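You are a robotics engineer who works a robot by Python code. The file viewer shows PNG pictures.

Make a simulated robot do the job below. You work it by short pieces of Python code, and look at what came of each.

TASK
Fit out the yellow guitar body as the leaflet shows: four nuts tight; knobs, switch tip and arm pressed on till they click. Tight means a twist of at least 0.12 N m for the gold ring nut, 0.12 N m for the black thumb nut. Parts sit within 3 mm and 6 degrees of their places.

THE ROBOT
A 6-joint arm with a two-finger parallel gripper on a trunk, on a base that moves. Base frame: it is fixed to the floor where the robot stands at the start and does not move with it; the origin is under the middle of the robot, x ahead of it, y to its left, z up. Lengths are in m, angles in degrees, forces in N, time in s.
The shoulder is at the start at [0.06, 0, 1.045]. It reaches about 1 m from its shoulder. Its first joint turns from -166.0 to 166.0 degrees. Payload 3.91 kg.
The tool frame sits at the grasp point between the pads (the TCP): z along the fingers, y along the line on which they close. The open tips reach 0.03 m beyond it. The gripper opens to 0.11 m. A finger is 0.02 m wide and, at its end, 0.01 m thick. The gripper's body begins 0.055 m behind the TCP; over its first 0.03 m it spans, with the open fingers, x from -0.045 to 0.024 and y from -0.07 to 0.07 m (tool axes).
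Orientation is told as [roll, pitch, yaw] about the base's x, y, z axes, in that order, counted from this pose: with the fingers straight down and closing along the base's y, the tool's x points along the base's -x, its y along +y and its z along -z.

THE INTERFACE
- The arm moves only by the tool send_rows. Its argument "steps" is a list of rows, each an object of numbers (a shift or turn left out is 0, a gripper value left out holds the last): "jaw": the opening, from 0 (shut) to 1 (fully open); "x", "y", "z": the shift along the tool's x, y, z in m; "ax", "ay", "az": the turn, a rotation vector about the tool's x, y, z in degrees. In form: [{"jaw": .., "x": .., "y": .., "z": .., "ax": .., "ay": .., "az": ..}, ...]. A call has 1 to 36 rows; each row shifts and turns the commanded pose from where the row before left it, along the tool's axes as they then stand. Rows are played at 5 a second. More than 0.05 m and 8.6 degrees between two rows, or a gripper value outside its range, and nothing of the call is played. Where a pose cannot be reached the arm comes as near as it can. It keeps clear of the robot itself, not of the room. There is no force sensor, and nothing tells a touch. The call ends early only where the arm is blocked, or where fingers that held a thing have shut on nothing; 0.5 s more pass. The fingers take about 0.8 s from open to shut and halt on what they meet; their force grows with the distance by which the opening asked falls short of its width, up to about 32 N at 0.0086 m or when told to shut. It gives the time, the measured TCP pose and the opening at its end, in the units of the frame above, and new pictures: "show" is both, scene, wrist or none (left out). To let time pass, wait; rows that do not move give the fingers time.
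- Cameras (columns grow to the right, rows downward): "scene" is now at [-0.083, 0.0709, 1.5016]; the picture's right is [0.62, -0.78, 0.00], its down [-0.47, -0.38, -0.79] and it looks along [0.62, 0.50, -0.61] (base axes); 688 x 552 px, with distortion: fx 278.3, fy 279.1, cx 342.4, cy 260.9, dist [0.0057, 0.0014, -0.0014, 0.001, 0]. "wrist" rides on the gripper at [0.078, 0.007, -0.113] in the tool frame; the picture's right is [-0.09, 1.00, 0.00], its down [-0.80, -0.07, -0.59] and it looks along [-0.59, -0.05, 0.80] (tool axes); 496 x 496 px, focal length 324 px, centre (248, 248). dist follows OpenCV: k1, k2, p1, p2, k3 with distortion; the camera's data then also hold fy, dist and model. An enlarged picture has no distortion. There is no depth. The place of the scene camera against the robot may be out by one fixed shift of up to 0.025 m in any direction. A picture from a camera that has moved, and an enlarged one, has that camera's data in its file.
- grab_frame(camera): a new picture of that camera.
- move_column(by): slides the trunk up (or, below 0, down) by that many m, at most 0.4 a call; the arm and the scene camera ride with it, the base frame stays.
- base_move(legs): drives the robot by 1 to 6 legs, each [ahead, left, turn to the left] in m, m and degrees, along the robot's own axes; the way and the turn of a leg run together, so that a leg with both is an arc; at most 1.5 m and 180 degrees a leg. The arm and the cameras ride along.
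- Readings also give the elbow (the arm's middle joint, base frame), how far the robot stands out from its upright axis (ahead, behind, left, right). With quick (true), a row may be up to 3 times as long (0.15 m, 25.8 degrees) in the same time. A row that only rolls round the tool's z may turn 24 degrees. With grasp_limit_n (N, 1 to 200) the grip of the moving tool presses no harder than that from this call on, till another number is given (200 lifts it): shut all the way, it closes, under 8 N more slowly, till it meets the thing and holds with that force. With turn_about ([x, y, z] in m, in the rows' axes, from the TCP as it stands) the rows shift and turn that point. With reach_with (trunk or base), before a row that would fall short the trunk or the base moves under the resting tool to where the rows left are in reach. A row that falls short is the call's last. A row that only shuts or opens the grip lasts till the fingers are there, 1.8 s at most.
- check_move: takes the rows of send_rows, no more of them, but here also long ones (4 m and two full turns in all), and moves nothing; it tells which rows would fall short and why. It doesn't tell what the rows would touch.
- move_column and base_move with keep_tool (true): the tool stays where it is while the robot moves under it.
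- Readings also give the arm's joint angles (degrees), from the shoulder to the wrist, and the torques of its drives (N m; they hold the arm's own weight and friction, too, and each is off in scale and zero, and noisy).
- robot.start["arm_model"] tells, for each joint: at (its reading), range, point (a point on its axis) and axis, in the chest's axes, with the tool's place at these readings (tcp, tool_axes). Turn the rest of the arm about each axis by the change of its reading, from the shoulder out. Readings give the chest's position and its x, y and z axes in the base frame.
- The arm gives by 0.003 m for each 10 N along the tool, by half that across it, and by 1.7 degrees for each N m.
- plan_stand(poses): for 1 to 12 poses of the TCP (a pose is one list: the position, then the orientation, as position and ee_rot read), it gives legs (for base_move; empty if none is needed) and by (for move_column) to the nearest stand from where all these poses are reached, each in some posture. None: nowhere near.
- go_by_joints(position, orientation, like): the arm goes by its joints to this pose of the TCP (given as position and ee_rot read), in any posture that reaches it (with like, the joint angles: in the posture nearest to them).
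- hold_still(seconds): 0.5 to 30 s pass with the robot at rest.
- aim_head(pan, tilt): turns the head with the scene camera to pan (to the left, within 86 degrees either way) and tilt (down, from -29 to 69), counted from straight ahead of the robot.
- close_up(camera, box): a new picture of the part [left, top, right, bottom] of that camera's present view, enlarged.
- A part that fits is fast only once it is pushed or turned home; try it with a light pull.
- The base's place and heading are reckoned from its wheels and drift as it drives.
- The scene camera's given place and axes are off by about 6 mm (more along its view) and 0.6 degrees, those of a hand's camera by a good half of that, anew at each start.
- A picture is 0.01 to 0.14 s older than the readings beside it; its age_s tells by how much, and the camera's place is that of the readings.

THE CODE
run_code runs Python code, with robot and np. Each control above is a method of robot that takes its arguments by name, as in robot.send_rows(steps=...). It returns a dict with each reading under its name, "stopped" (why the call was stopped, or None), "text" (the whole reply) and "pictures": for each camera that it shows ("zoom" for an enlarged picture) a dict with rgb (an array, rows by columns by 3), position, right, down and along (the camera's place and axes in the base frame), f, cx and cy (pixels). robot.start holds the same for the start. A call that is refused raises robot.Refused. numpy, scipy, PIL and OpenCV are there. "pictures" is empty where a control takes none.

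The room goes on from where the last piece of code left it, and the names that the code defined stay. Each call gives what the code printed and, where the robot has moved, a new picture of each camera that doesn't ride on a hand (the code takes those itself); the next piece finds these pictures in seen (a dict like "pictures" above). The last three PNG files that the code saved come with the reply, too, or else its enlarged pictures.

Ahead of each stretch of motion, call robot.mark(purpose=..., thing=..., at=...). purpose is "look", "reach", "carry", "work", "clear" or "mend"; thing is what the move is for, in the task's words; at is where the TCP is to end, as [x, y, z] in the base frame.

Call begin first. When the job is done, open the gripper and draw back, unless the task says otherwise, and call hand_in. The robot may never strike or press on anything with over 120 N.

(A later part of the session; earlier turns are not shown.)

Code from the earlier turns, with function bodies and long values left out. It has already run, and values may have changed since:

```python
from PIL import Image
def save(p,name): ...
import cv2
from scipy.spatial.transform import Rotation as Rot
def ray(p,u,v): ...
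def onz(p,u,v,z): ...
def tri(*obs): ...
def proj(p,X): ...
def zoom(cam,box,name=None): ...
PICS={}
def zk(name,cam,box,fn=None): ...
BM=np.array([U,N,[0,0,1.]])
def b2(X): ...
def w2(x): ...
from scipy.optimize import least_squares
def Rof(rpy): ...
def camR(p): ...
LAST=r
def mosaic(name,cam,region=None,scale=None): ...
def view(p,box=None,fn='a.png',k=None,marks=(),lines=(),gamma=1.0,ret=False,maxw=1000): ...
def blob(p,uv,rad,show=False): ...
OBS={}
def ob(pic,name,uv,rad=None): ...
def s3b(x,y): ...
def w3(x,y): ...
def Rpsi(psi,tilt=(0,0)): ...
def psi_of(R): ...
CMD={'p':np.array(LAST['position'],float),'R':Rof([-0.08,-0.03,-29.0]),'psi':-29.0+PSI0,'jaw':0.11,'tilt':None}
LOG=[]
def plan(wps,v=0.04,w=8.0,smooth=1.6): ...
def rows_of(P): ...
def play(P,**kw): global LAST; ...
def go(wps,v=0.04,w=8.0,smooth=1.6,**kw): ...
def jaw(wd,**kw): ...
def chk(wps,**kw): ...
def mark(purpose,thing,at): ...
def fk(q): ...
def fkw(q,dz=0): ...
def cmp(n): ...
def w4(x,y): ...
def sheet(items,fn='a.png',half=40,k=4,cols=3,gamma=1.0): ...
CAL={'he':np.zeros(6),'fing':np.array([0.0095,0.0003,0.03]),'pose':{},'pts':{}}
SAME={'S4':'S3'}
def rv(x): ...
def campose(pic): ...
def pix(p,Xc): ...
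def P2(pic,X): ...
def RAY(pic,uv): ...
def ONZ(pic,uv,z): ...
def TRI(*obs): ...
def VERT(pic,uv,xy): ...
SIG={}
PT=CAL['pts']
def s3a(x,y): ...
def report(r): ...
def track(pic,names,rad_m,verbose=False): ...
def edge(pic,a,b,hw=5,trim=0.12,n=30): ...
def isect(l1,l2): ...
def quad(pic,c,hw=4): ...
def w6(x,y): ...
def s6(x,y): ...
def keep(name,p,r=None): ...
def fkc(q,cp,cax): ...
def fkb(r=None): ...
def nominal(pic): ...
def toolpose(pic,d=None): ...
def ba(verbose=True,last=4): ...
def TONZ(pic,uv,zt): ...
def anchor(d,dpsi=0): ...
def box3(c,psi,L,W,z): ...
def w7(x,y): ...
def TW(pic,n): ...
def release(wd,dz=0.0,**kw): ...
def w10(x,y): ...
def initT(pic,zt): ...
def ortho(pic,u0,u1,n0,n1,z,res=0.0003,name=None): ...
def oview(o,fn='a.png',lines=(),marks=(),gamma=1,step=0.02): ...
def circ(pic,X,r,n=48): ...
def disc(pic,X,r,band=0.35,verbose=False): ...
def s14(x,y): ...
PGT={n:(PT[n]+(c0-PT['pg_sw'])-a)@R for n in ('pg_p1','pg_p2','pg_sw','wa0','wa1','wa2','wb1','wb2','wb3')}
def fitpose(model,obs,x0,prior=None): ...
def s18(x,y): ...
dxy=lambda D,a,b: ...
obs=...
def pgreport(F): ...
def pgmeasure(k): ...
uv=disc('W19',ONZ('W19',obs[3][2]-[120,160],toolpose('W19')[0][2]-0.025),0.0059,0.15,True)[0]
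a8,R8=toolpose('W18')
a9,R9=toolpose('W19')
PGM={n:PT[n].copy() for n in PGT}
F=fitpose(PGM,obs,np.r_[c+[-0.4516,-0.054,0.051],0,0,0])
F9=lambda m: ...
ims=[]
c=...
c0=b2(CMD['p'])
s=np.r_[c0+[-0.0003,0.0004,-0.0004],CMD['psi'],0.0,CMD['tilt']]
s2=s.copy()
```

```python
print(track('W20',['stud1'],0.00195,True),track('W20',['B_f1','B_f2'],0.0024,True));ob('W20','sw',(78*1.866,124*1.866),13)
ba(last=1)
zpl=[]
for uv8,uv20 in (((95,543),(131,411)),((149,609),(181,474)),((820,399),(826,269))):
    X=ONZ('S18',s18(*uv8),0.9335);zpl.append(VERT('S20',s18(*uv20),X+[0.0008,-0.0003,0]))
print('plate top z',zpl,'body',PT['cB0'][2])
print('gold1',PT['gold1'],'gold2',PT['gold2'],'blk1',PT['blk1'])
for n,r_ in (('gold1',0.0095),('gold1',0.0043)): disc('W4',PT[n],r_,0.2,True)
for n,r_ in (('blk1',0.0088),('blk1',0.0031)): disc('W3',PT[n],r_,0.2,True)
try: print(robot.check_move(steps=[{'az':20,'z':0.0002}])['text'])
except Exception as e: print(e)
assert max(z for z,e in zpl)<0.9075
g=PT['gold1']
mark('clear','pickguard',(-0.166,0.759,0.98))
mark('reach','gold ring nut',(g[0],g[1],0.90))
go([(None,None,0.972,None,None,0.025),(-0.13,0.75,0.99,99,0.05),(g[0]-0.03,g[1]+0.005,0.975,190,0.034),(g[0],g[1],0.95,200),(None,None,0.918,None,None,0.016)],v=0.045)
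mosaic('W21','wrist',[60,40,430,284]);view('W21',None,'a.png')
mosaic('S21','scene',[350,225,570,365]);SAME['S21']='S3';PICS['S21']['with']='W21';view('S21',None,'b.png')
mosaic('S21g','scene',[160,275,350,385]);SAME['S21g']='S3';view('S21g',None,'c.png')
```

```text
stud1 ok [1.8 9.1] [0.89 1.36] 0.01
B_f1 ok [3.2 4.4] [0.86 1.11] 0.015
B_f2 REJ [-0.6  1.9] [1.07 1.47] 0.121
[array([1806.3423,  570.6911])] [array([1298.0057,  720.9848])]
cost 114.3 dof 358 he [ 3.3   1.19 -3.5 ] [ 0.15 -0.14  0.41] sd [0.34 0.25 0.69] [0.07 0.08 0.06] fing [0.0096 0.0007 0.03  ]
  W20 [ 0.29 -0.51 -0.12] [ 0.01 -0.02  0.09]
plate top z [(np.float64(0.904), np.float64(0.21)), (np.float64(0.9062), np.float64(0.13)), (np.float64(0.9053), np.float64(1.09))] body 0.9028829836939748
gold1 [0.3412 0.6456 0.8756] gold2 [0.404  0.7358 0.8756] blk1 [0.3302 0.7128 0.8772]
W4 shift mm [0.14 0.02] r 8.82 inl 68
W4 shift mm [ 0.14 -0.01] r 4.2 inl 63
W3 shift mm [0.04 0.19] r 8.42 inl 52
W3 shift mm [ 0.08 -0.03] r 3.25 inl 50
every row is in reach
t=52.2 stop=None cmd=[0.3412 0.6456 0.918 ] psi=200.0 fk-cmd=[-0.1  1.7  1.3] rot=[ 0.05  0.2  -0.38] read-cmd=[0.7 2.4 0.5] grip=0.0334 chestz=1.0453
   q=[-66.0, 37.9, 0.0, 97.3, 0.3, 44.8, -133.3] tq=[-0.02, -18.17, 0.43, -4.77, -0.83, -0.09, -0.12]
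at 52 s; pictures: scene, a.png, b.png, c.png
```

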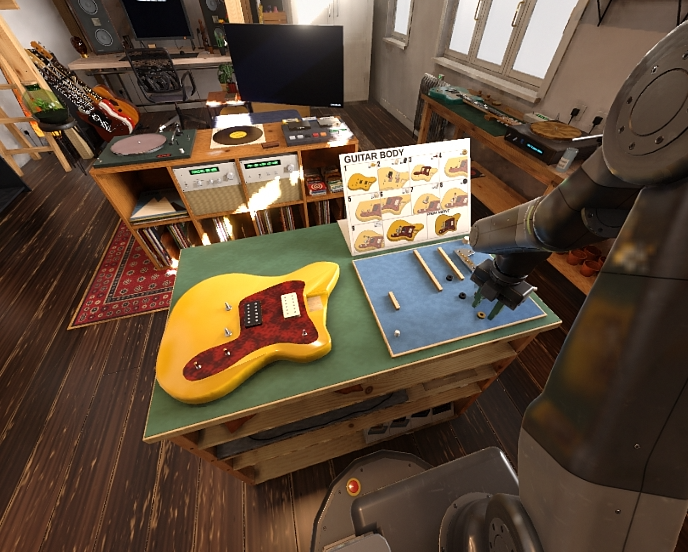

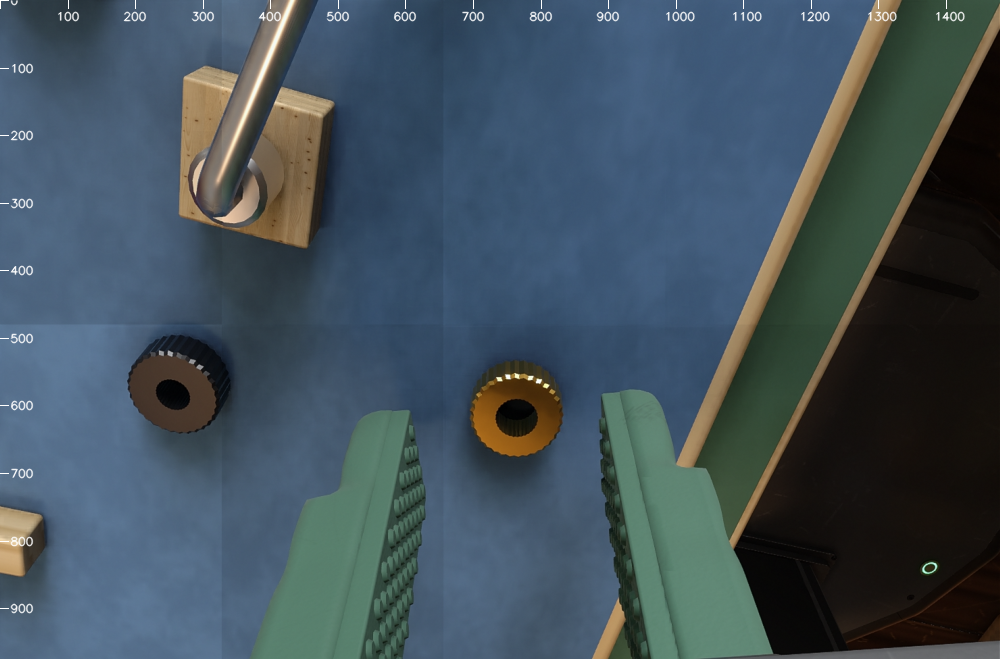

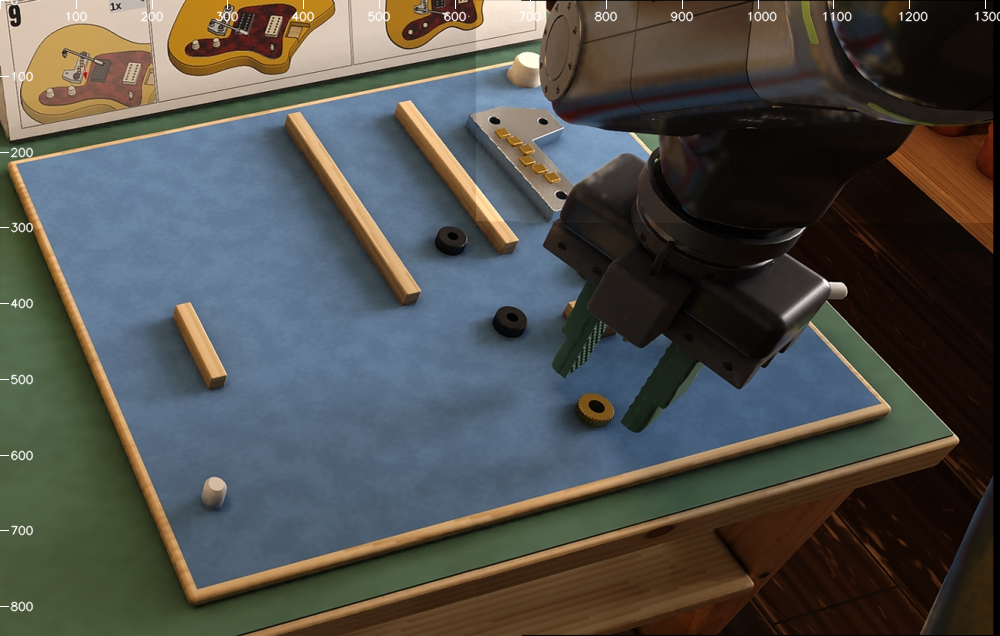

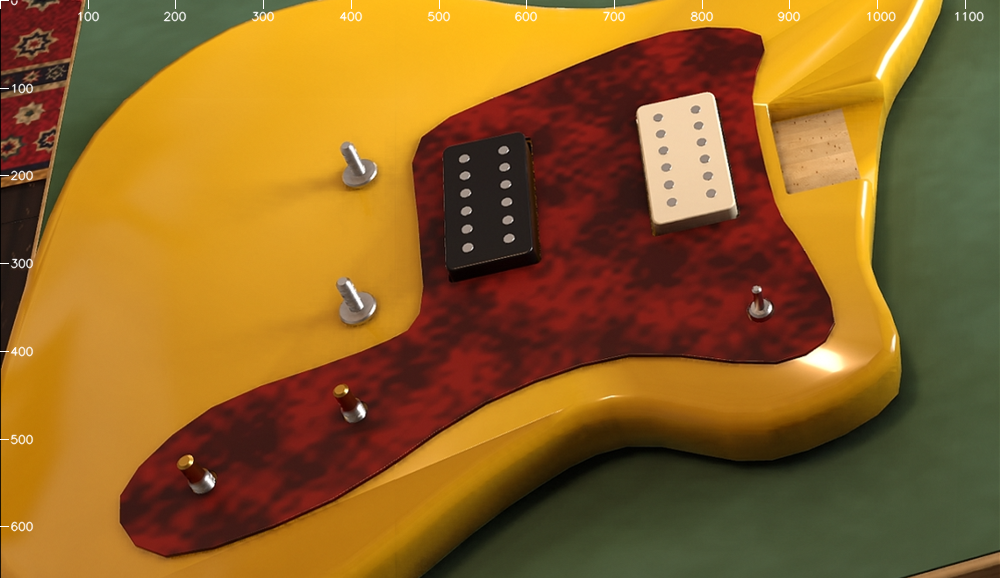

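```python
def w21(x,y): return np.array([x*1.48,y*1.48])
OBS['W21','gold1']=disc('W21',ONZ('W21',w21(517,418),PT['gold1'][2]),0.0042,0.2,True)[0]
OBS['W21','blk1']=disc('W21',ONZ('W21',w21(173,395),PT['blk1'][2]),0.0032,0.2,True)[0]
OBS['W4','gold1']=disc('W4',PT['gold1'],0.0042,0.2)[0]
ba(last=3)
for n in ('gold1','gold2','blk1','pot1','pot2','sw','stud1','stud2','tip'): print(n,PT[n],np.round(CAL['sd'][n]*1000,2))
def patch(pic,F,c,h=0.012,res=0.0003):
    g=np.arange(-h,h+1e-9,res);G=np.stack(np.broadcast_arrays(c[0]+g[None,:],c[1]+g[:,None],c[2]),-1);uv=P2(pic,F(G)).astype(np.float32)
    H,W=PICS[pic]['rgb'].shape[:2]
    if uv.min()<0 or uv[...,0].max()>W-1 or uv[...,1].max()>H-1: return None
    im=cv2.remap(cv2.GaussianBlur(PICS[pic]['rgb'],(0,0),1.0),uv[...,0],uv[...,1],cv2.INTER_CUBIC).astype(np.float32)
    if (im[...,1]>0.62*im[...,0]+12).mean()>0.0 or (im[...,1]>70).mean()>0: return None
    return im[...,0]-im[...,1]
def match(ref,pic,F,c):
    A=patch(ref,lambda x:x,c,0.009);B=patch(pic,F,c,0.0114)
    if A is None or B is None: return None
    m=cv2.matchTemplate(B,A,cv2.TM_CCOEFF_NORMED);j,i=np.unravel_index(m.argmax(),m.shape);n=m.shape[0]
    if m.max()<0.9 or not(0<i<n-1 and 0<j<n-1): return None
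    sub=lambda a,b,c_:0.5*(a-c_)/(a-2*b+c_)
    d=(np.array([i+sub(*m[j,i-1:i+2]),j+sub(*m[j-1:j+2,i])])-(n-1)/2)*0.0003
    return P2(pic,F(np.array(c)+np.r_[d,0]))
zp=PT['pg_sw'][2];F0=lambda m:np.array(m)+[-0.4517,-0.0535,0.9048-zp]
M={};o=[]
for u in np.arange(0.11,0.37,0.02):
    for n in np.arange(0.725,0.91,0.02):
        for ref,pic,s in (('S3','S21g',0.5),('W14','W20',1.0)):
            uv=match(ref,pic,F0,(u,n,zp))
            if uv is not None: M[(u,n)]=np.array([u,n,zp]);o.append((pic,(u,n),uv,s))
print(len(o),sum(x[0]=='W20' for x in o))
Fp=fitpose(M,o,np.r_[F0(np.mean(list(M.values()),0)),0,0,0])
for n in ('pg_p1','pg_p2','pg_sw','wa0','wb3'): print(n,Fp(PT[n]))
print('body',PT['cB0'][2],PT['B_n0'][2])
g=PT['gold1'];view('W21',[660,500,880,700],'a.png',lines=[circ('W21',g,0.009),(circ('W21',g-[0,0,0.006],0.009),(255,0,255))],gamma=0.7)
view('S21g',[130,400,480,650],'b.png',gamma=0.7)
```

```text
W21 shift mm [0.02 0.17] r 4.27 inl 71
W21 shift mm [0.11 0.09] r 3.3 inl 72
cost 116.6 dof 362 he [ 3.31  1.15 -3.5 ] [ 0.14 -0.14  0.39] sd [0.32 0.24 0.64] [0.06 0.08 0.06] fing [0.0096 0.0007 0.03  ]
  W19 [ 0.53 -0.41  0.24] [ 0.    0.01 -0.08]
  W20 [ 0.31 -0.51 -0.12] [ 0.01 -0.02  0.09]
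  W21 [ 0.09 -0.26 -0.32] [-0.01 -0.   -0.  ]
gold1 [0.3411 0.6457 0.8759] [0.25 0.22 0.69]
gold2 [0.4038 0.7358 0.8759] [0.35 0.32 0.7 ]
blk1 [0.3301 0.7129 0.8775] [0.25 0.25 0.7 ]
pot1 [-0.3295  0.6806  0.9244] [0.39 0.65 1.01]
pot2 [-0.2713  0.6953  0.9244] [0.33 0.65 1.01]
sw [-0.101   0.6959  0.9227] [0.22 0.29 0.75]
stud1 [-0.2708  0.7455  0.9265] [0.27 0.35 0.74]
stud2 [-0.2705  0.8196  0.9265] [0.28 0.42 0.74]
tip [0.1134 0.6531 0.8867] [0.21 0.22 0.77]
40 13
res [ 1.2  0.4  0.6 -0.9  0.9 -0.6  0.3 -0.7  0.6 -0.8  0.3 -1.   1.2 -1.2
  0.5 -1.   0.1 -1.4  1.1  1.   0.5 -0.9 -3.4 -2.5  0.4 -1.4 -0.2 -0.1
  0.8 -2.7 -1.6 -0.1  0.3 -0.2  0.4 -1.   0.6 -1.6  0.5 -0.6  0.2 -1.2
  0.8 -1.   0.4 -1.2  0.5 -0.7 -0.3 -0.3  0.8 -0.7 -1.3 -2.6  1.6 -0.5
  0.1 -2.   0.6 -1.  -0.2 -1.1  1.3 -2.3 -0.2 -1.3 -0.5 -1.6  1.8 -0.7
 -0.8 -1.   2.2 -0.3  0.5 -1.2 -0.1 -1.6  1.3  1.1] rot [ 0.01 -0.01 -0.06] sd [0.03 0.05 0.09 0.07 0.1  0.04]
pg_p1 [-0.3294  0.6806  0.9043]
pg_p2 [-0.2712  0.6954  0.9043]
pg_sw [-0.1009  0.6965  0.9043]
wa0 [-0.1913  0.8193  0.9044]
wb3 [-0.1414  0.819   0.9044]
body 0.9028968579040282 0.9144314663736348
at 52 s; pictures: a.png, b.png
```

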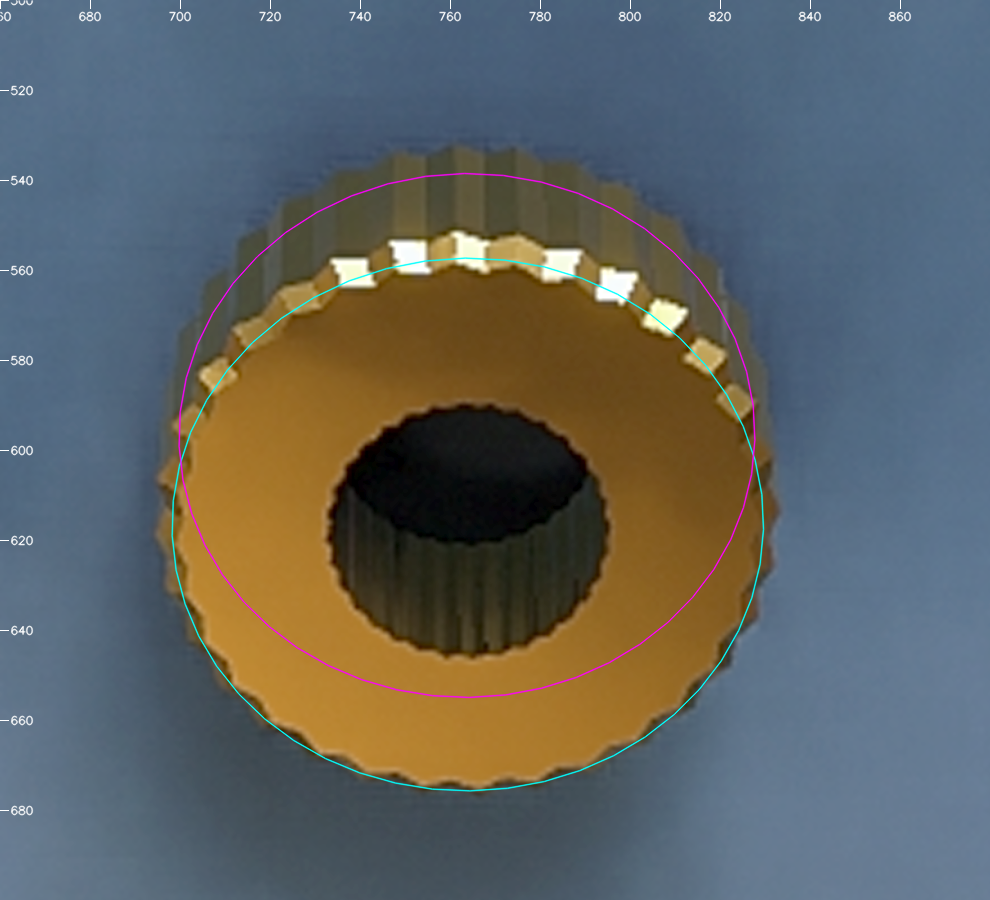

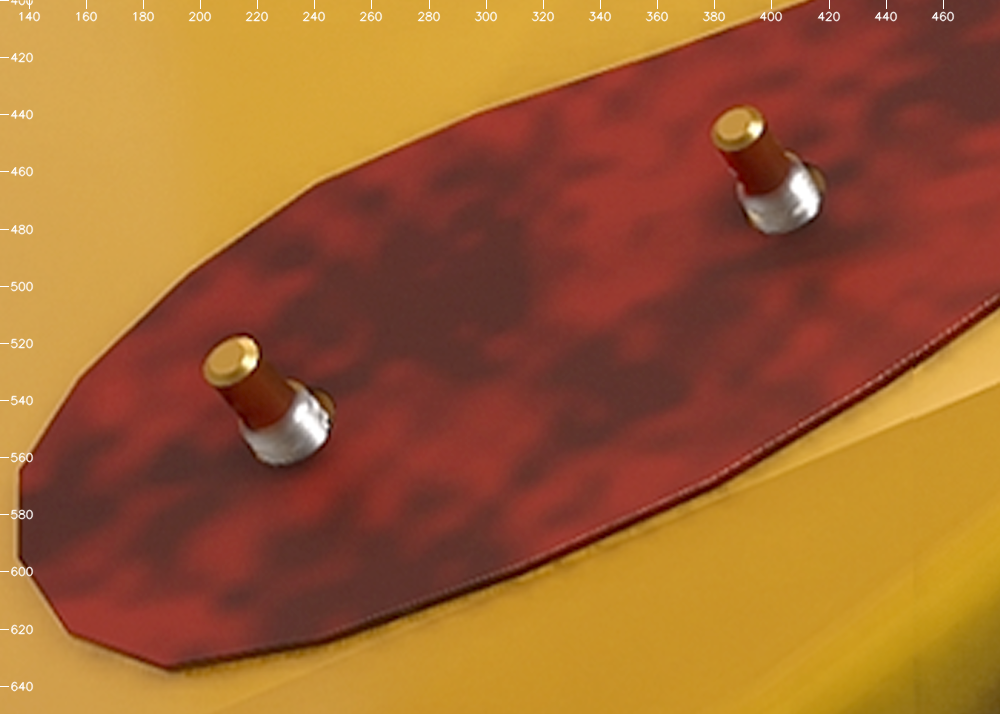

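```python
print('nut bottom',VERT('W21',(765,621),ONZ('W21',(765,645.5),g[2])))
def locate(pic,names=None,ps=0.0006):
    o=[(n,uv) for (p,n),uv in OBS.items() if p==pic and n in PT and not n.startswith('T_') and (names is None or n in names)]
    def f(d):
        CAL['pose'][pic]=d;return np.concatenate([(P2(pic,PT[n])-uv)/(0.7*PICS[pic]['f']/1294*SIG.get(n,1)) for n,uv in o]+[d[:3]/ps,d[3:]/np.radians(0.06)])
    s=least_squares(f,np.zeros(6),x_scale=0.001,loss='soft_l1',f_scale=2);CAL['pose'][pic]=s.x
    a,R=toolpose(pic);print('  locate',pic,len(o),'d',np.round(s.x[:3]*1000,2),'tool',a,'tool-cmd',np.round((a-b2(CMD['p']))*1000,2),'res',np.round(np.abs(s.fun[:-6]).max(),1) if o else None);return a,R
def wshot(name,box=(188,150,312,274),scale=4): return mosaic(name,'wrist',list(box),scale)
a,R=toolpose('W21');e=a-b2(CMD['p']);print(e)
t=np.array([g[0],g[1],0.9003])-e
go([tuple(t)],v=0.008)
wshot('W22');OBS['W22','gold1']=disc('W22',g,0.0042,0.3,True)[0];a,R=locate('W22');print('nut in tool',(g-a)@R)
view('W22',None,'a.png',k=1.5)
```

```text
nut bottom (np.float64(0.8687), np.float64(0.04))
[0.     0.0014 0.001 ]
t=54.0 stop=None cmd=[0.3411 0.6442 0.8993] psi=200.0 fk-cmd=[0.7 0.5 1.5] rot=[-0.05  0.24 -0.39] read-cmd=[-0.9  2.6  1.3] grip=0.0334 chestz=1.0453
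   q=[-65.8, 39.9, 0.0, 98.1, 0.3, 42.1, -133.5] tq=[-0.29, -18.87, 0.83, -4.67, -0.76, 0.03, -0.09]
W22 shift mm [-0.5  -0.43] r 4.3 inl 72
  locate W22 1 d [ 0.35  0.39 -0.25] tool [0.3421 0.6451 0.9006] tool-cmd [1.   0.9  1.28] res 0.1
nut in tool [-0.0006 -0.0008  0.0247]
at 54 s; pictures: scene, a.png
```

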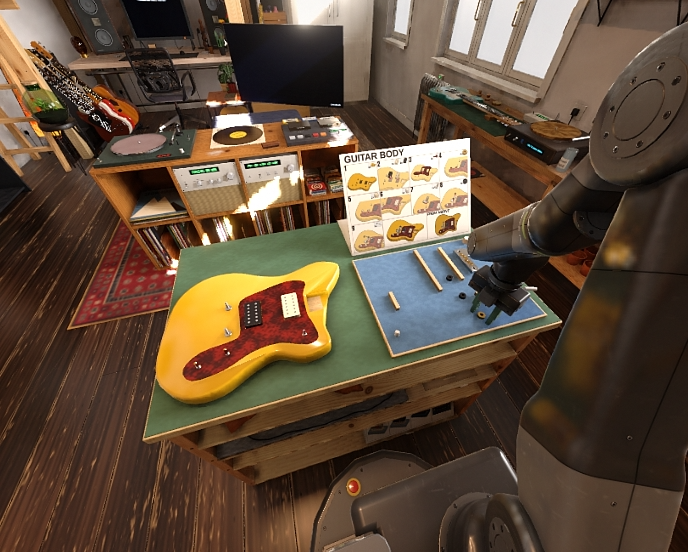

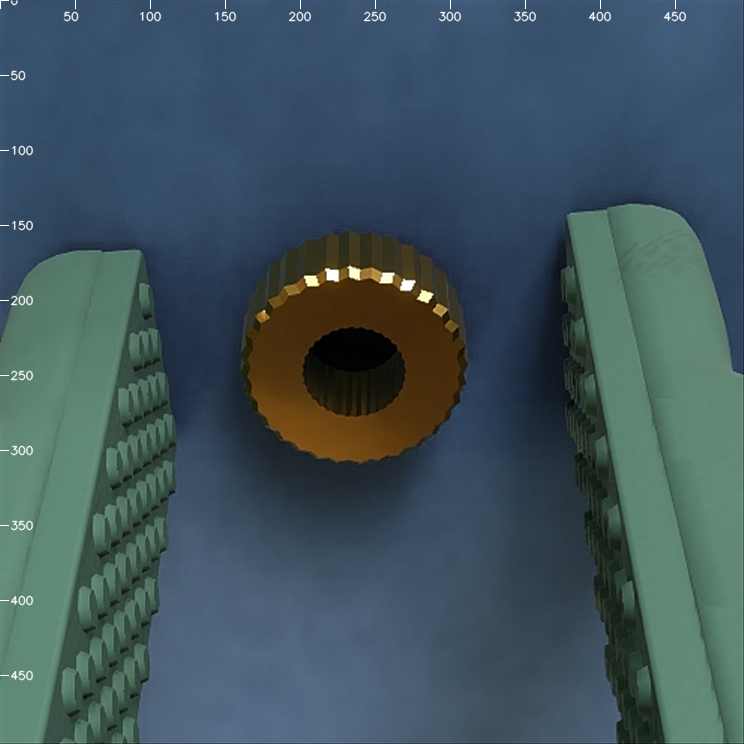

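```python
jaw(0.0,grasp_limit_n=18)
assert 0.014<LAST['grip_width']<0.021
p1=PT['pot1']
mark('carry','gold ring nut',(p1[0],p1[1],0.941))
wp=[(None,None,0.95,None,None,0.025),(0.29,0.645,0.995,210),(p1[0]+0.04,p1[1],0.995,292),(p1[0],p1[1],0.979,298,None,0.03)]
chk(wp,v=0.045);go(wp,v=0.045)
mosaic('W23','wrist',[0,0,496,290]);view('W23',None,'a.png',marks=[P2('W23',PT[n]) for n in('pot1','pot2','stud1')])
```

```text
t=55.5 stop=None cmd=[0.3411 0.6442 0.8993] psi=200.0 fk-cmd=[0.1 1.1 1.2] rot=[ 0.14  0.15 -0.29] read-cmd=[-1.2  2.8  1.1] grip=0.0177 chestz=1.0453
   q=[-65.9, 39.9, 0.0, 98.2, 0.3, 41.8, -133.5] tq=[-0.26, -19.03, 0.49, -5.12, -0.77, 0.02, -0.04]
20 would fall short: row 19, 20 (row 19: the arm would meet the robot's body; short by 0.004 m and 1.0 degrees; no clear posture reaches the last pose from here; it does with the base -0.071 m ahead and 0.071 to the left; it does with the tool turned by [2.0, 15.0, 0.0] degrees about the base axes; with reach_with the robot looks for a place from which the rows are in reach)
t=60.3 stop=None cmd=[-0.3295  0.6806  0.979 ] psi=298.0 fk-cmd=[14.1 -0.2  8.9] rot=[ 0.18 -0.16 -2.19] read-cmd=[14.2  2.2  7.9] grip=0.0177 chestz=1.0457
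   q=[-141.3, 45.9, 0.0, 67.2, -0.2, 66.8, -153.9] tq=[0.25, -23.41, 0.45, -8.22, -1.03, 0.06, -0.01]
at 60 s; pictures: scene, a.png
```

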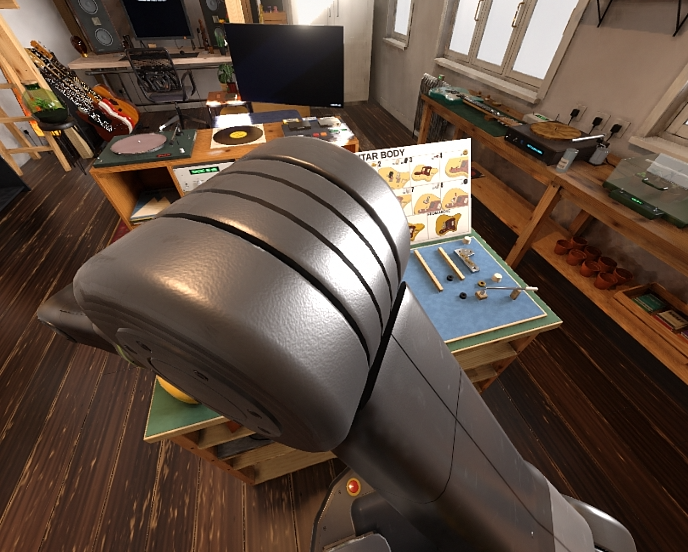

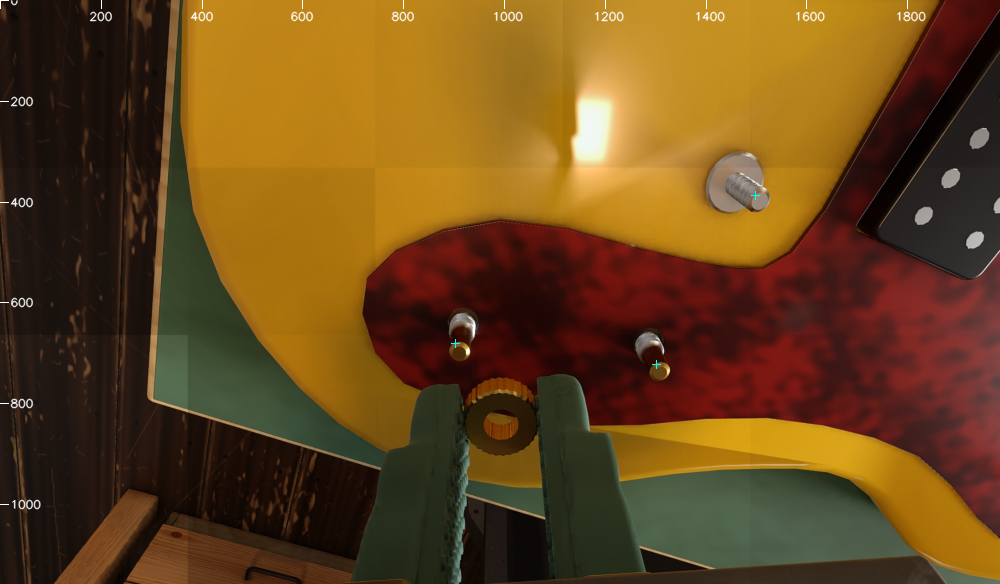

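```python
print(LAST['text'])
for n,uv,r_ in (('pot1',(459.5,352),0.0023),('pot2',(660,371.5),0.0023),('stud1',(760,200),0.0019)):
    OBS['W23',n]=disc('W23',ONZ('W23',w6(*uv),PT[n][2]),r_,0.2,True)[0]
sheet([('W23',OBS['W23',n]) for n in('pot1','pot2','stud1')],'c.png',half=30,k=5,gamma=0.7)
ba(last=2)
mark('mend','gold ring nut (room for the elbow)',fkb()[0])
r=robot.base_move(legs=[[0,0,20]],keep_tool=True);LAST=r;print(r['text'])
print(fkb()[0])
mosaic('W24','wrist',[150,40,496,290]);view('W24',None,'a.png',marks=[P2('W24',PT[n]) for n in('pot1','pot2','stud1')])
```

```text
t: 60.3
position: [0.1287, 0.741, 0.9869]
ee_rot: [0.3, 0.0, -98.9]
grip_width: 0.0177
joint angles: [-141.3, 45.9, 0.0, 67.2, -0.2, 66.8, -153.9]
joint torques: [0.25, -23.41, 0.45, -8.22, -1.03, 0.06, -0.01]
elbow: [0.1551, 0.4199, 1.3824]
out of reach, approached as far as the arm can: row 19 (row 19: the arm would meet the robot's body; short by 0.007 m and 1.0 degrees)
joints allow a turn about the tool's z of: [320.0, -10.0]
trunk travel left (down, up): [-0.46, 0.08]
robot x, y, heading: [0.1856, 0.1929, -34.2]
stands out: [0.28, 0.455, 0.518, 0.28]
chest position: [0.1884, 0.1944, 1.0457]
chest axes: [[0.8279, -0.5608, 0.0021], [0.5608, 0.8279, -0.0014], [-0.0009, 0.0024, 1.0]]
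head pan, tilt: [74.0, 45.0]
W23 shift mm [-0.06 -0.52] r 2.28 inl 40
W23 shift mm [0.39 0.08] r 2.43 inl 45
W23 shift mm [-0.07 -0.23] r 2.01 inl 60
cost 142.7 dof 370 he [ 3.42  1.03 -3.74] [ 0.12 -0.13  0.38] sd [0.28 0.24 0.62] [0.06 0.08 0.05] fing [0.0097 0.0008 0.03  ]
  W22 [ 0.12  0.23 -0.1 ] [ 0. -0. -0.]
  W23 [-0.96  0.19 -0.59] [ 0.01  0.01 -0.04]
t: 63.6
position: [0.1267, 0.7403, 0.986]
ee_rot: [0.1, 0.0, -98.6]
grip_width: 0.0177
joint angles: [-122.7, 44.1, 0.0, 70.6, -0.1, 65.3, -152.8]
joint torques: [0.62, -23.34, 0.68, -7.41, -1.0, 0.07, -0.09]
elbow: [0.1632, 0.4294, 1.3869]
trunk travel left (down, up): [-0.46, 0.08]
robot x, y, heading: [0.192, 0.1934, -14.4]
stands out: [0.28, 0.304, 0.618, 0.28]
chest position: [0.1883, 0.1941, 1.0457]
chest axes: [[0.9696, -0.2447, 0.0016], [0.2447, 0.9696, -0.0018], [-0.0011, 0.0021, 1.0]]
head pan, tilt: [74.0, 45.0]
[-0.3154  0.6805  0.9879]
at 64 s; pictures: scene, c.png, a.png
```

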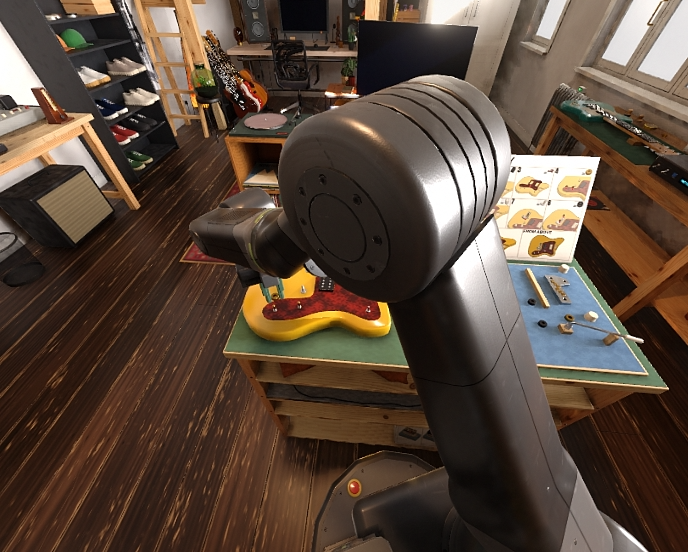

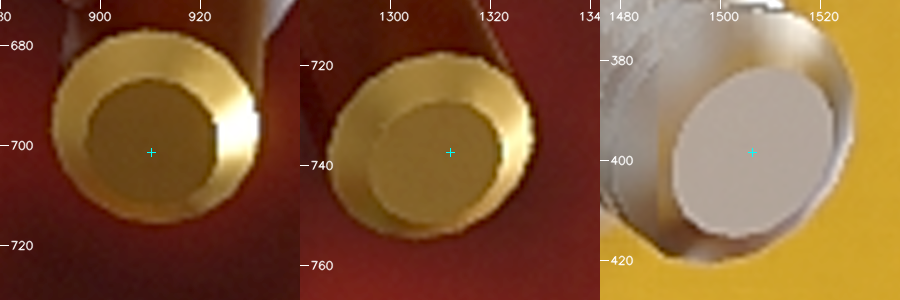

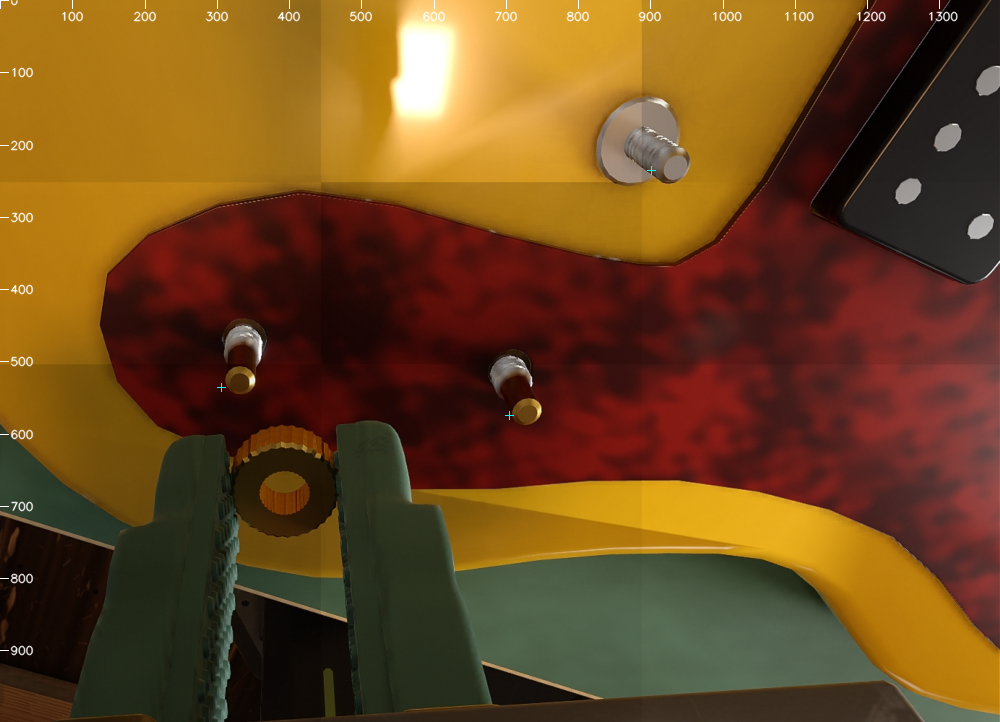

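```python
mosaic('S24','scene',[236,262,350,353]);mosaic('S24t','scene',[520,255,660,360]);SAME['S24t']='S24';PICS['S24']['with']='W24'
ST=np.zeros(3);STC=b2(np.array([0.1884,0.1944,0]))
def stand(a,R,cax):
    if cax[0][0]<0.9 or cax[0][0]>0.999: return a,R
    Z=rv([0,0,ST[2]]);return Z@(a-STC)+STC+[ST[0],ST[1],0],Z@R
def nominal(pic):
    p=PICS[pic]
    if 'nom' not in p:
        p['nom']=fkc(p['q'],p['chest'],p['cax']) if p['cam']=='wrist' else (b2(p['position']),BM@Rot.from_matrix(camR(p)).as_matrix())
    if 'cax' not in p: return p['nom']
    k=tuple(ST)
    if p.get('stk')!=k: p['stk']=k;p['nom2']=stand(*p['nom'],p['cax'])
    return p['nom2']
def fkb(r=None):
    r=r or LAST;return stand(*fkc(r['joint angles'],r['chest position'],r['chest axes']),r['chest axes'])
Z=rv([0,0,np.arctan2(-0.2447,0.9696)-np.arctan2(-0.5608,0.8279)]);d0=CAL['pose']['S3'];CAL['pose']['S24']=np.r_[Z@d0[:3],Z@d0[3:]]
OBS['W23','pot1']=np.array([910.3,699.3]);OBS['W23','pot2']=np.array([1309.2,739.6]);ba(last=1)
def w24(x,y): return np.array([x*1.384,y*1.384])
for n,uv,r_ in (('pot1',(240,382),0.002),('pot2',(526.5,413),0.002),('stud1',(675.5,167),0.002)):
    OBS['W24',n]=disc('W24',ONZ('W24',w24(*uv),PT[n][2]),r_,0.15,True)[0]
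ks=[('S24',n) for n in ('pot1','pot2','stud1','B_n0','B_f0')]+[('S24t',n) for n in ('gold2','blk1','br_a','br_b','br_c')]
sheet([(p,P2(p,PT[n]),20) for p,n in ks]+[('W24',OBS['W24',n],30) for n in('pot1','pot2','stud1')],half=40,k=2.6,cols=5,gamma=0.7)
view('S24',None,'b.png')
```

```text
cost 128.6 dof 370 he [ 3.44  1.03 -3.71] [ 0.13 -0.14  0.36] sd [0.28 0.24 0.62] [0.06 0.08 0.05] fing [0.0097 0.0008 0.03  ]
  W23 [-0.86  0.17 -0.43] [-0.    0.02  0.01]
W24 shift mm [-0.08 -0.06] r 1.97 inl 68
W24 shift mm [ 0.21 -0.05] r 1.99 inl 62
W24 shift mm [-0.06 -0.06] r 2.01 inl 65
at 64 s; pictures: a.png, b.png
```

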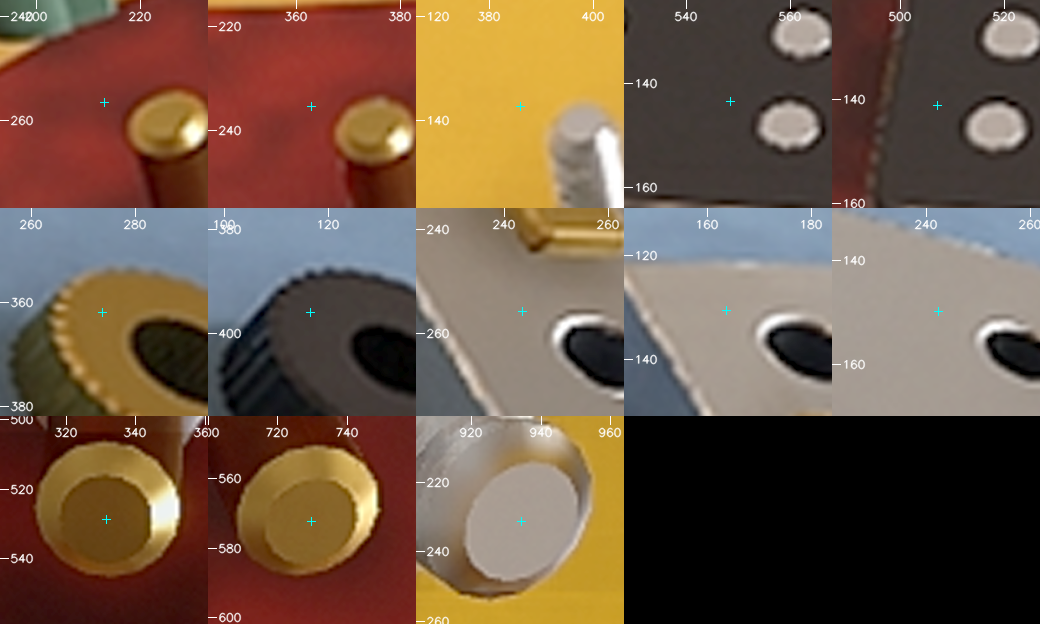

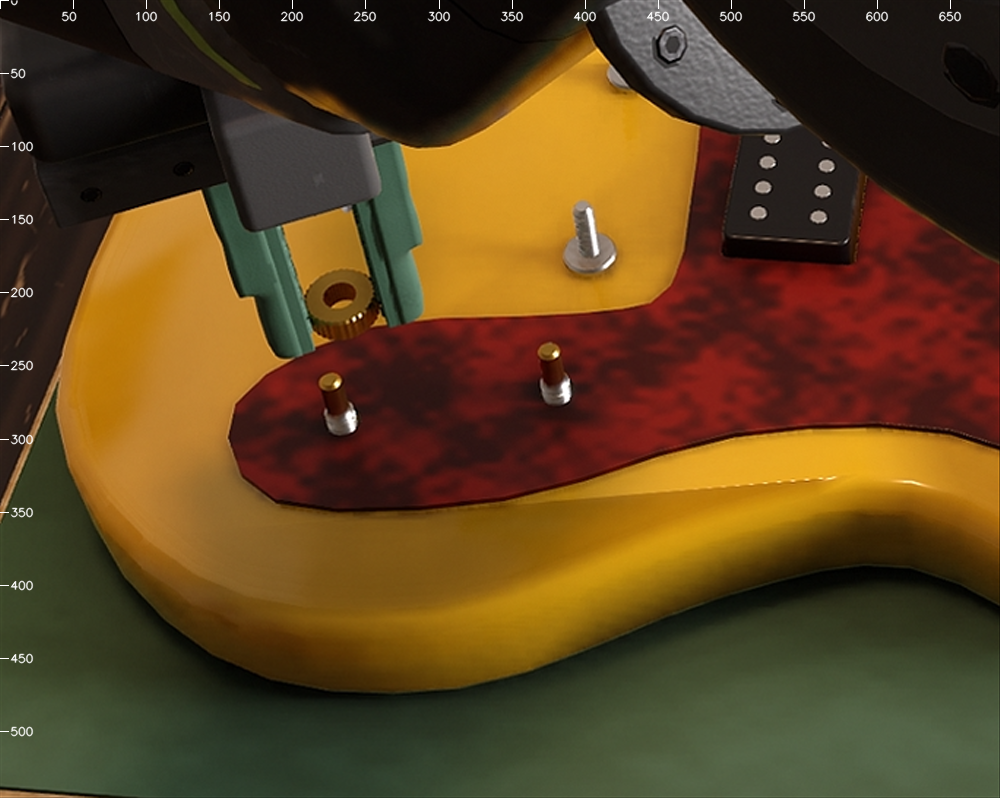

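```python
ob('S24','pot1',(225.5,259.8));ob('S24','pot2',(375,238.6));ob('S24','stud1',(398,140.5));ob('S24','B_n0',(560,148),5.5);ob('S24','B_f0',(519,145.5),5.5)
ob('S24t','gold2',(289,370),9);ob('S24t','blk1',(132,403),7);ob('S24t','br_a',(258.5,264.5),7);ob('S24t','br_b',(179,139),6.5);ob('S24t','br_c',(258,158),6)
def f(x):
    ST[:]=x[:3];CAL['pose']['W24']=x[3:]
    return np.concatenate([(P2(p,PT[n])-uv)/0.7 for (p,n),uv in OBS.items() if p in('S24','S24t','W24')]+[x[3:6]/0.0005,x[6:]/np.radians(0.06)])
s=least_squares(f,np.zeros(9),x_scale=0.001);f(s.x);print(ST,np.degrees(ST[2]),np.round(s.fun,1))
uv,_,_=disc('W24',ONZ('W24',w24(285,493),toolpose('W24')[0][2]-0.0247),0.0042,0.15,True);OBS['W24','T_g1']=uv;initT('W24',0.0247)
OBS['S24','T_g1']=disc('S24',TW('S24','T_g1'),0.0042,0.25,True)[0]
ba(last=3);print(PT['T_g1'],PT['pot1'],PT['pot2'])
a,R=toolpose('W24');print(a,psi_of(BM.T@R)%360,R[:,2])
# bushing top
print(VERT('S21g',(228.5,545),PT['pot1']),VERT('W24',w24(243,351),PT['pot1']))
view('W24',[280,420,400,560],'a.png',lines=[circ('W24',np.r_[PT['pot1'][:2],z],0.004) for z in (0.911,)],gamma=0.7)
view('S24',[205,245,265,310],'b.png',lines=[circ('S24',np.r_[PT['pot1'][:2],z],0.004) for z in (0.911,)],gamma=0.7)
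```

```text
[-0.0027  0.0026  0.0048] 0.27469460183726135 [ 0.7  0.2  0.2  0.4 -0.7  0.4 -1.8 -1.2 -1.3 -0.5 -0.9 -0.5  0.1 -2.
  0.1 -1.2  0.8 -0.1  0.  -0.2  0.5 -0.3  0.5 -0.5  1.1 -0.6  2.7 -5.7
  0.6 -0.8 -0.4 -0.3]
W24 shift mm [-0.16 -0.02] r 4.34 inl 70
S24 shift mm [-0.1   1.39] r 4.33 inl 43
cost 161.6 dof 397 he [ 3.22  1.16 -3.42] [ 0.15 -0.13  0.4 ] sd [0.29 0.23 0.62] [0.06 0.08 0.05] fing [0.0096 0.0007 0.03  ]
  W23 [-1.29  0.81 -0.53] [0.01 0.02 0.01]
  W24 [ 0.96 -2.25  0.08] [-0.02 -0.01 -0.01]
  S24 [  0.49 -17.03 -11.66] [ 0.04  0.54 -0.13]
[0.0007 0.     0.0238] [-0.329   0.6799  0.9256] [-0.2709  0.6946  0.9256]
[-0.3192  0.6791  0.9879] 296.2871750035556 [ 0.0031  0.0007 -1.    ]
(np.float64(0.9096), np.float64(0.26)) (np.float64(0.909), np.float64(0.14))
at 64 s; pictures: a.png, b.png
```

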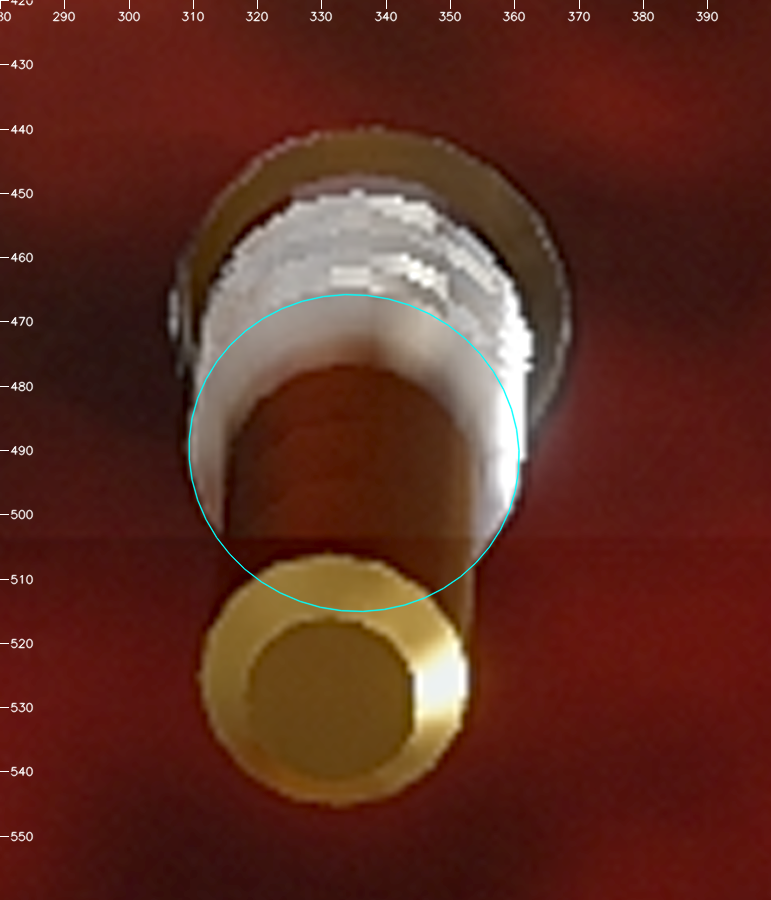

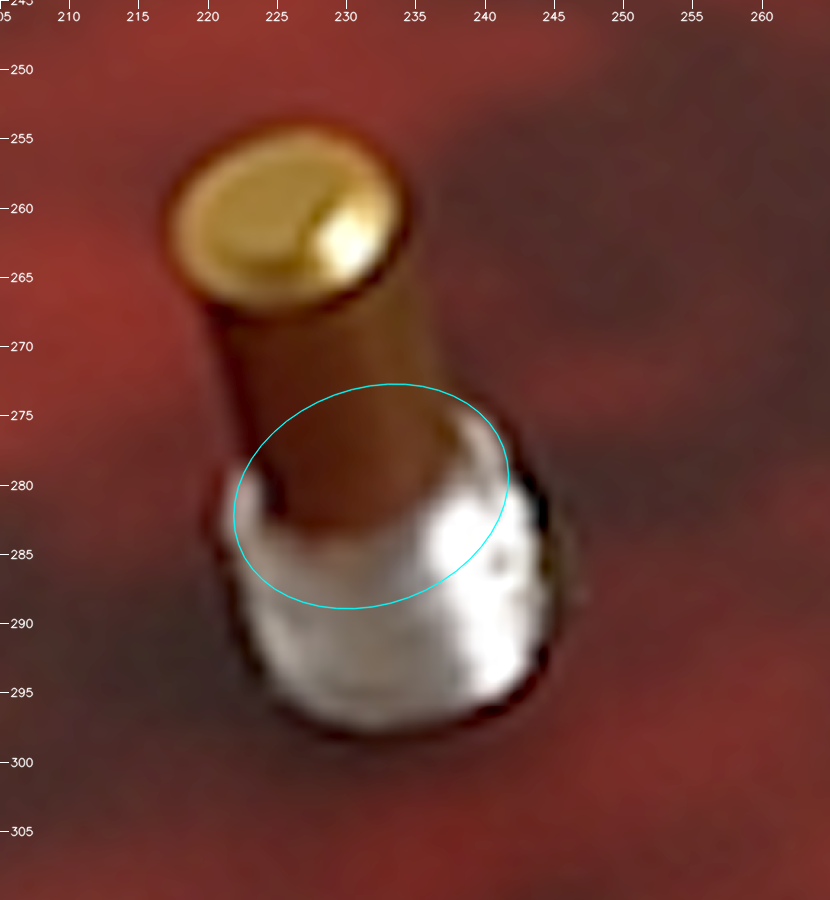

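```python
def setcmd(a,R,psi_near):
    CMD['p']=w2(a);Rw=BM.T@R;ps=psi_of(Rw);ps+=360*round((psi_near-ps)/360);CMD['psi']=ps
    CMD['tilt']=b2(Rot.from_matrix(Rw@Rpsi(ps).T).as_rotvec(degrees=True))[:2];CMD['R']=Rpsi(ps,CMD['tilt'])
def play(P,**kw):
    global LAST
    rows,st=rows_of(P)
    for i in range(0,len(rows),36):
        if any(len(x)>1 for x in rows[i:i+36]):
            c=robot.check_move(steps=rows[i:i+36])['text']
            if 'every row is in reach' not in c: raise RuntimeError(c)
        r=robot.send_rows(steps=rows[i:i+36],**kw);LAST=r
        CMD.update(st[min(i+36,len(rows))-1]);LOG.append((dict(CMD),{k:v for k,v in r.items() if k!='pictures'}))
        report(r)
        if r['stopped'] or 'out of reach' in r['text']: print(r['text']);raise RuntimeError('stopped')
    return r
ST[:2]+=[0.0006,-0.0015];CAL['pose']['W24'][:2]-=[0.0006,-0.0015];CAL['pose']['S24'][:2]-=[0.0006,-0.0015];ba(last=3)
a,R=toolpose('W24');setcmd(a-[0,0,0.0007],R,296)
p1=PT['pot1'].copy();TN=np.array([0.0004,0,0.0243]);print(p1,PT['T_g1'])
t=p1-(BM@Rpsi(305))@TN
go([(t[0],t[1],0.972,303),(t[0],t[1],0.9595,305)],v=0.012)
def posts(pic,names=('pot1','pot2','stud1','stud2','sw')):
    H,W=PICS[pic]['rgb'].shape[:2]
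    for n in names:
        uv=P2(pic,PT[n])
        if not(25<uv[0]<W-25 and 25<uv[1]<H-25): continue
        r0=0.0012 if n=='sw' else 0.002;best=None
        for dx,dy in ((0,0),(1,0),(-1,0),(0,1),(0,-1),(1,1),(-1,-1),(1,-1),(-1,1)):
            try: u,c,r_,ni=disc2(pic,PT[n]+[dx*r0*0.35,dy*r0*0.35,0],r0,0.3)
            except Exception: continue
            if abs(r_/r0-1)<0.07 and (best is None or ni>best[3]): best=(u,c,r_,ni)
            if best and best[3]>58: break
        if best and best[3]>=42: OBS[pic,n]=best[0];print('  ',n,np.round((best[1]-PT[n])[:2]*1000,2),round(best[2]*1000,2),best[3])
        else: print('  ',n,'not found')
import io,contextlib
def disc2(pic,X,r,band):
    s=io.StringIO()
    with contextlib.redirect_stdout(s): u,c,rr=disc(pic,X,r,band,True)
    return u,c,rr,int(s.getvalue().split()[-1])
def sshot(name,X,w=None):
    o,R=campose('S24');Xc=(np.array(X)-o)@R;u,v=342.4+278.3*Xc[0]/Xc[2],260.9+279.1*Xc[1]/Xc[2]
    l,t=int(min(u-57,573)),int(v-50);mosaic(name,'scene',[l,t,l+114,t+91]);SAME[name]='S24'
    if w: PICS[name]['with']=w
    return P2(name,X)
def sview(name,X,fn='b.png',h=70,**kw):
    c=P2(name,X);view(name,[c[0]-h,c[1]-h,c[0]+h,c[1]+h],fn,k=min(5,350/h),gamma=0.75,**kw)
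mosaic('W25','wrist',[188,30,496,274]);posts('W25',('pot2','stud1'));a,R=locate('W25')
print('nut bottom',a+R@(TN+[0,0,0.007]),'post',p1)
view('W25',None,'a.png',maxw=700);sshot('S25',p1,'W25');sview('S25',p1)
```

```text
cost 144.4 dof 397 he [ 3.26  1.14 -3.49] [ 0.14 -0.13  0.4 ] sd [0.28 0.23 0.62] [0.06 0.08 0.05] fing [0.0096 0.0007 0.03  ]
  W23 [-1.15  0.65 -0.51] [0.01 0.02 0.01]
  W24 [ 0.52 -0.93  0.07] [-0.02 -0.01 -0.  ]
  S24 [ -0.05 -15.51 -11.7 ] [ 0.04  0.54 -0.13]
[-0.3289  0.6797  0.9258] [0.0008 0.     0.0236]
t=65.1 stop=None cmd=[-0.3287  0.6794  0.9595] psi=305.0 fk-cmd=[-0.3 -0.4  0.6] rot=[ 0.04  0.1  -0.13] read-cmd=[ 2.2  2.1 -0.2] grip=0.0177 chestz=1.0457
   q=[-123.3, 46.8, 0.0, 70.7, 0.1, 62.3, -160.9] tq=[0.07, -23.82, 0.57, -7.58, -0.82, -0.01, -0.05]
   pot2 [-1.02  0.04] 1.99 47
   stud1 [-0.84  0.04] 2.02 68
  locate W25 2 d [ 0.87 -0.04  0.07] tool [-0.3281  0.679   0.9602] tool-cmd [ 0.56 -0.45  0.7 ] res 0.9
nut bottom [-0.3284  0.6793  0.9289] post [-0.3289  0.6797  0.9258]
at 65 s; pictures: scene, a.png, b.png
```

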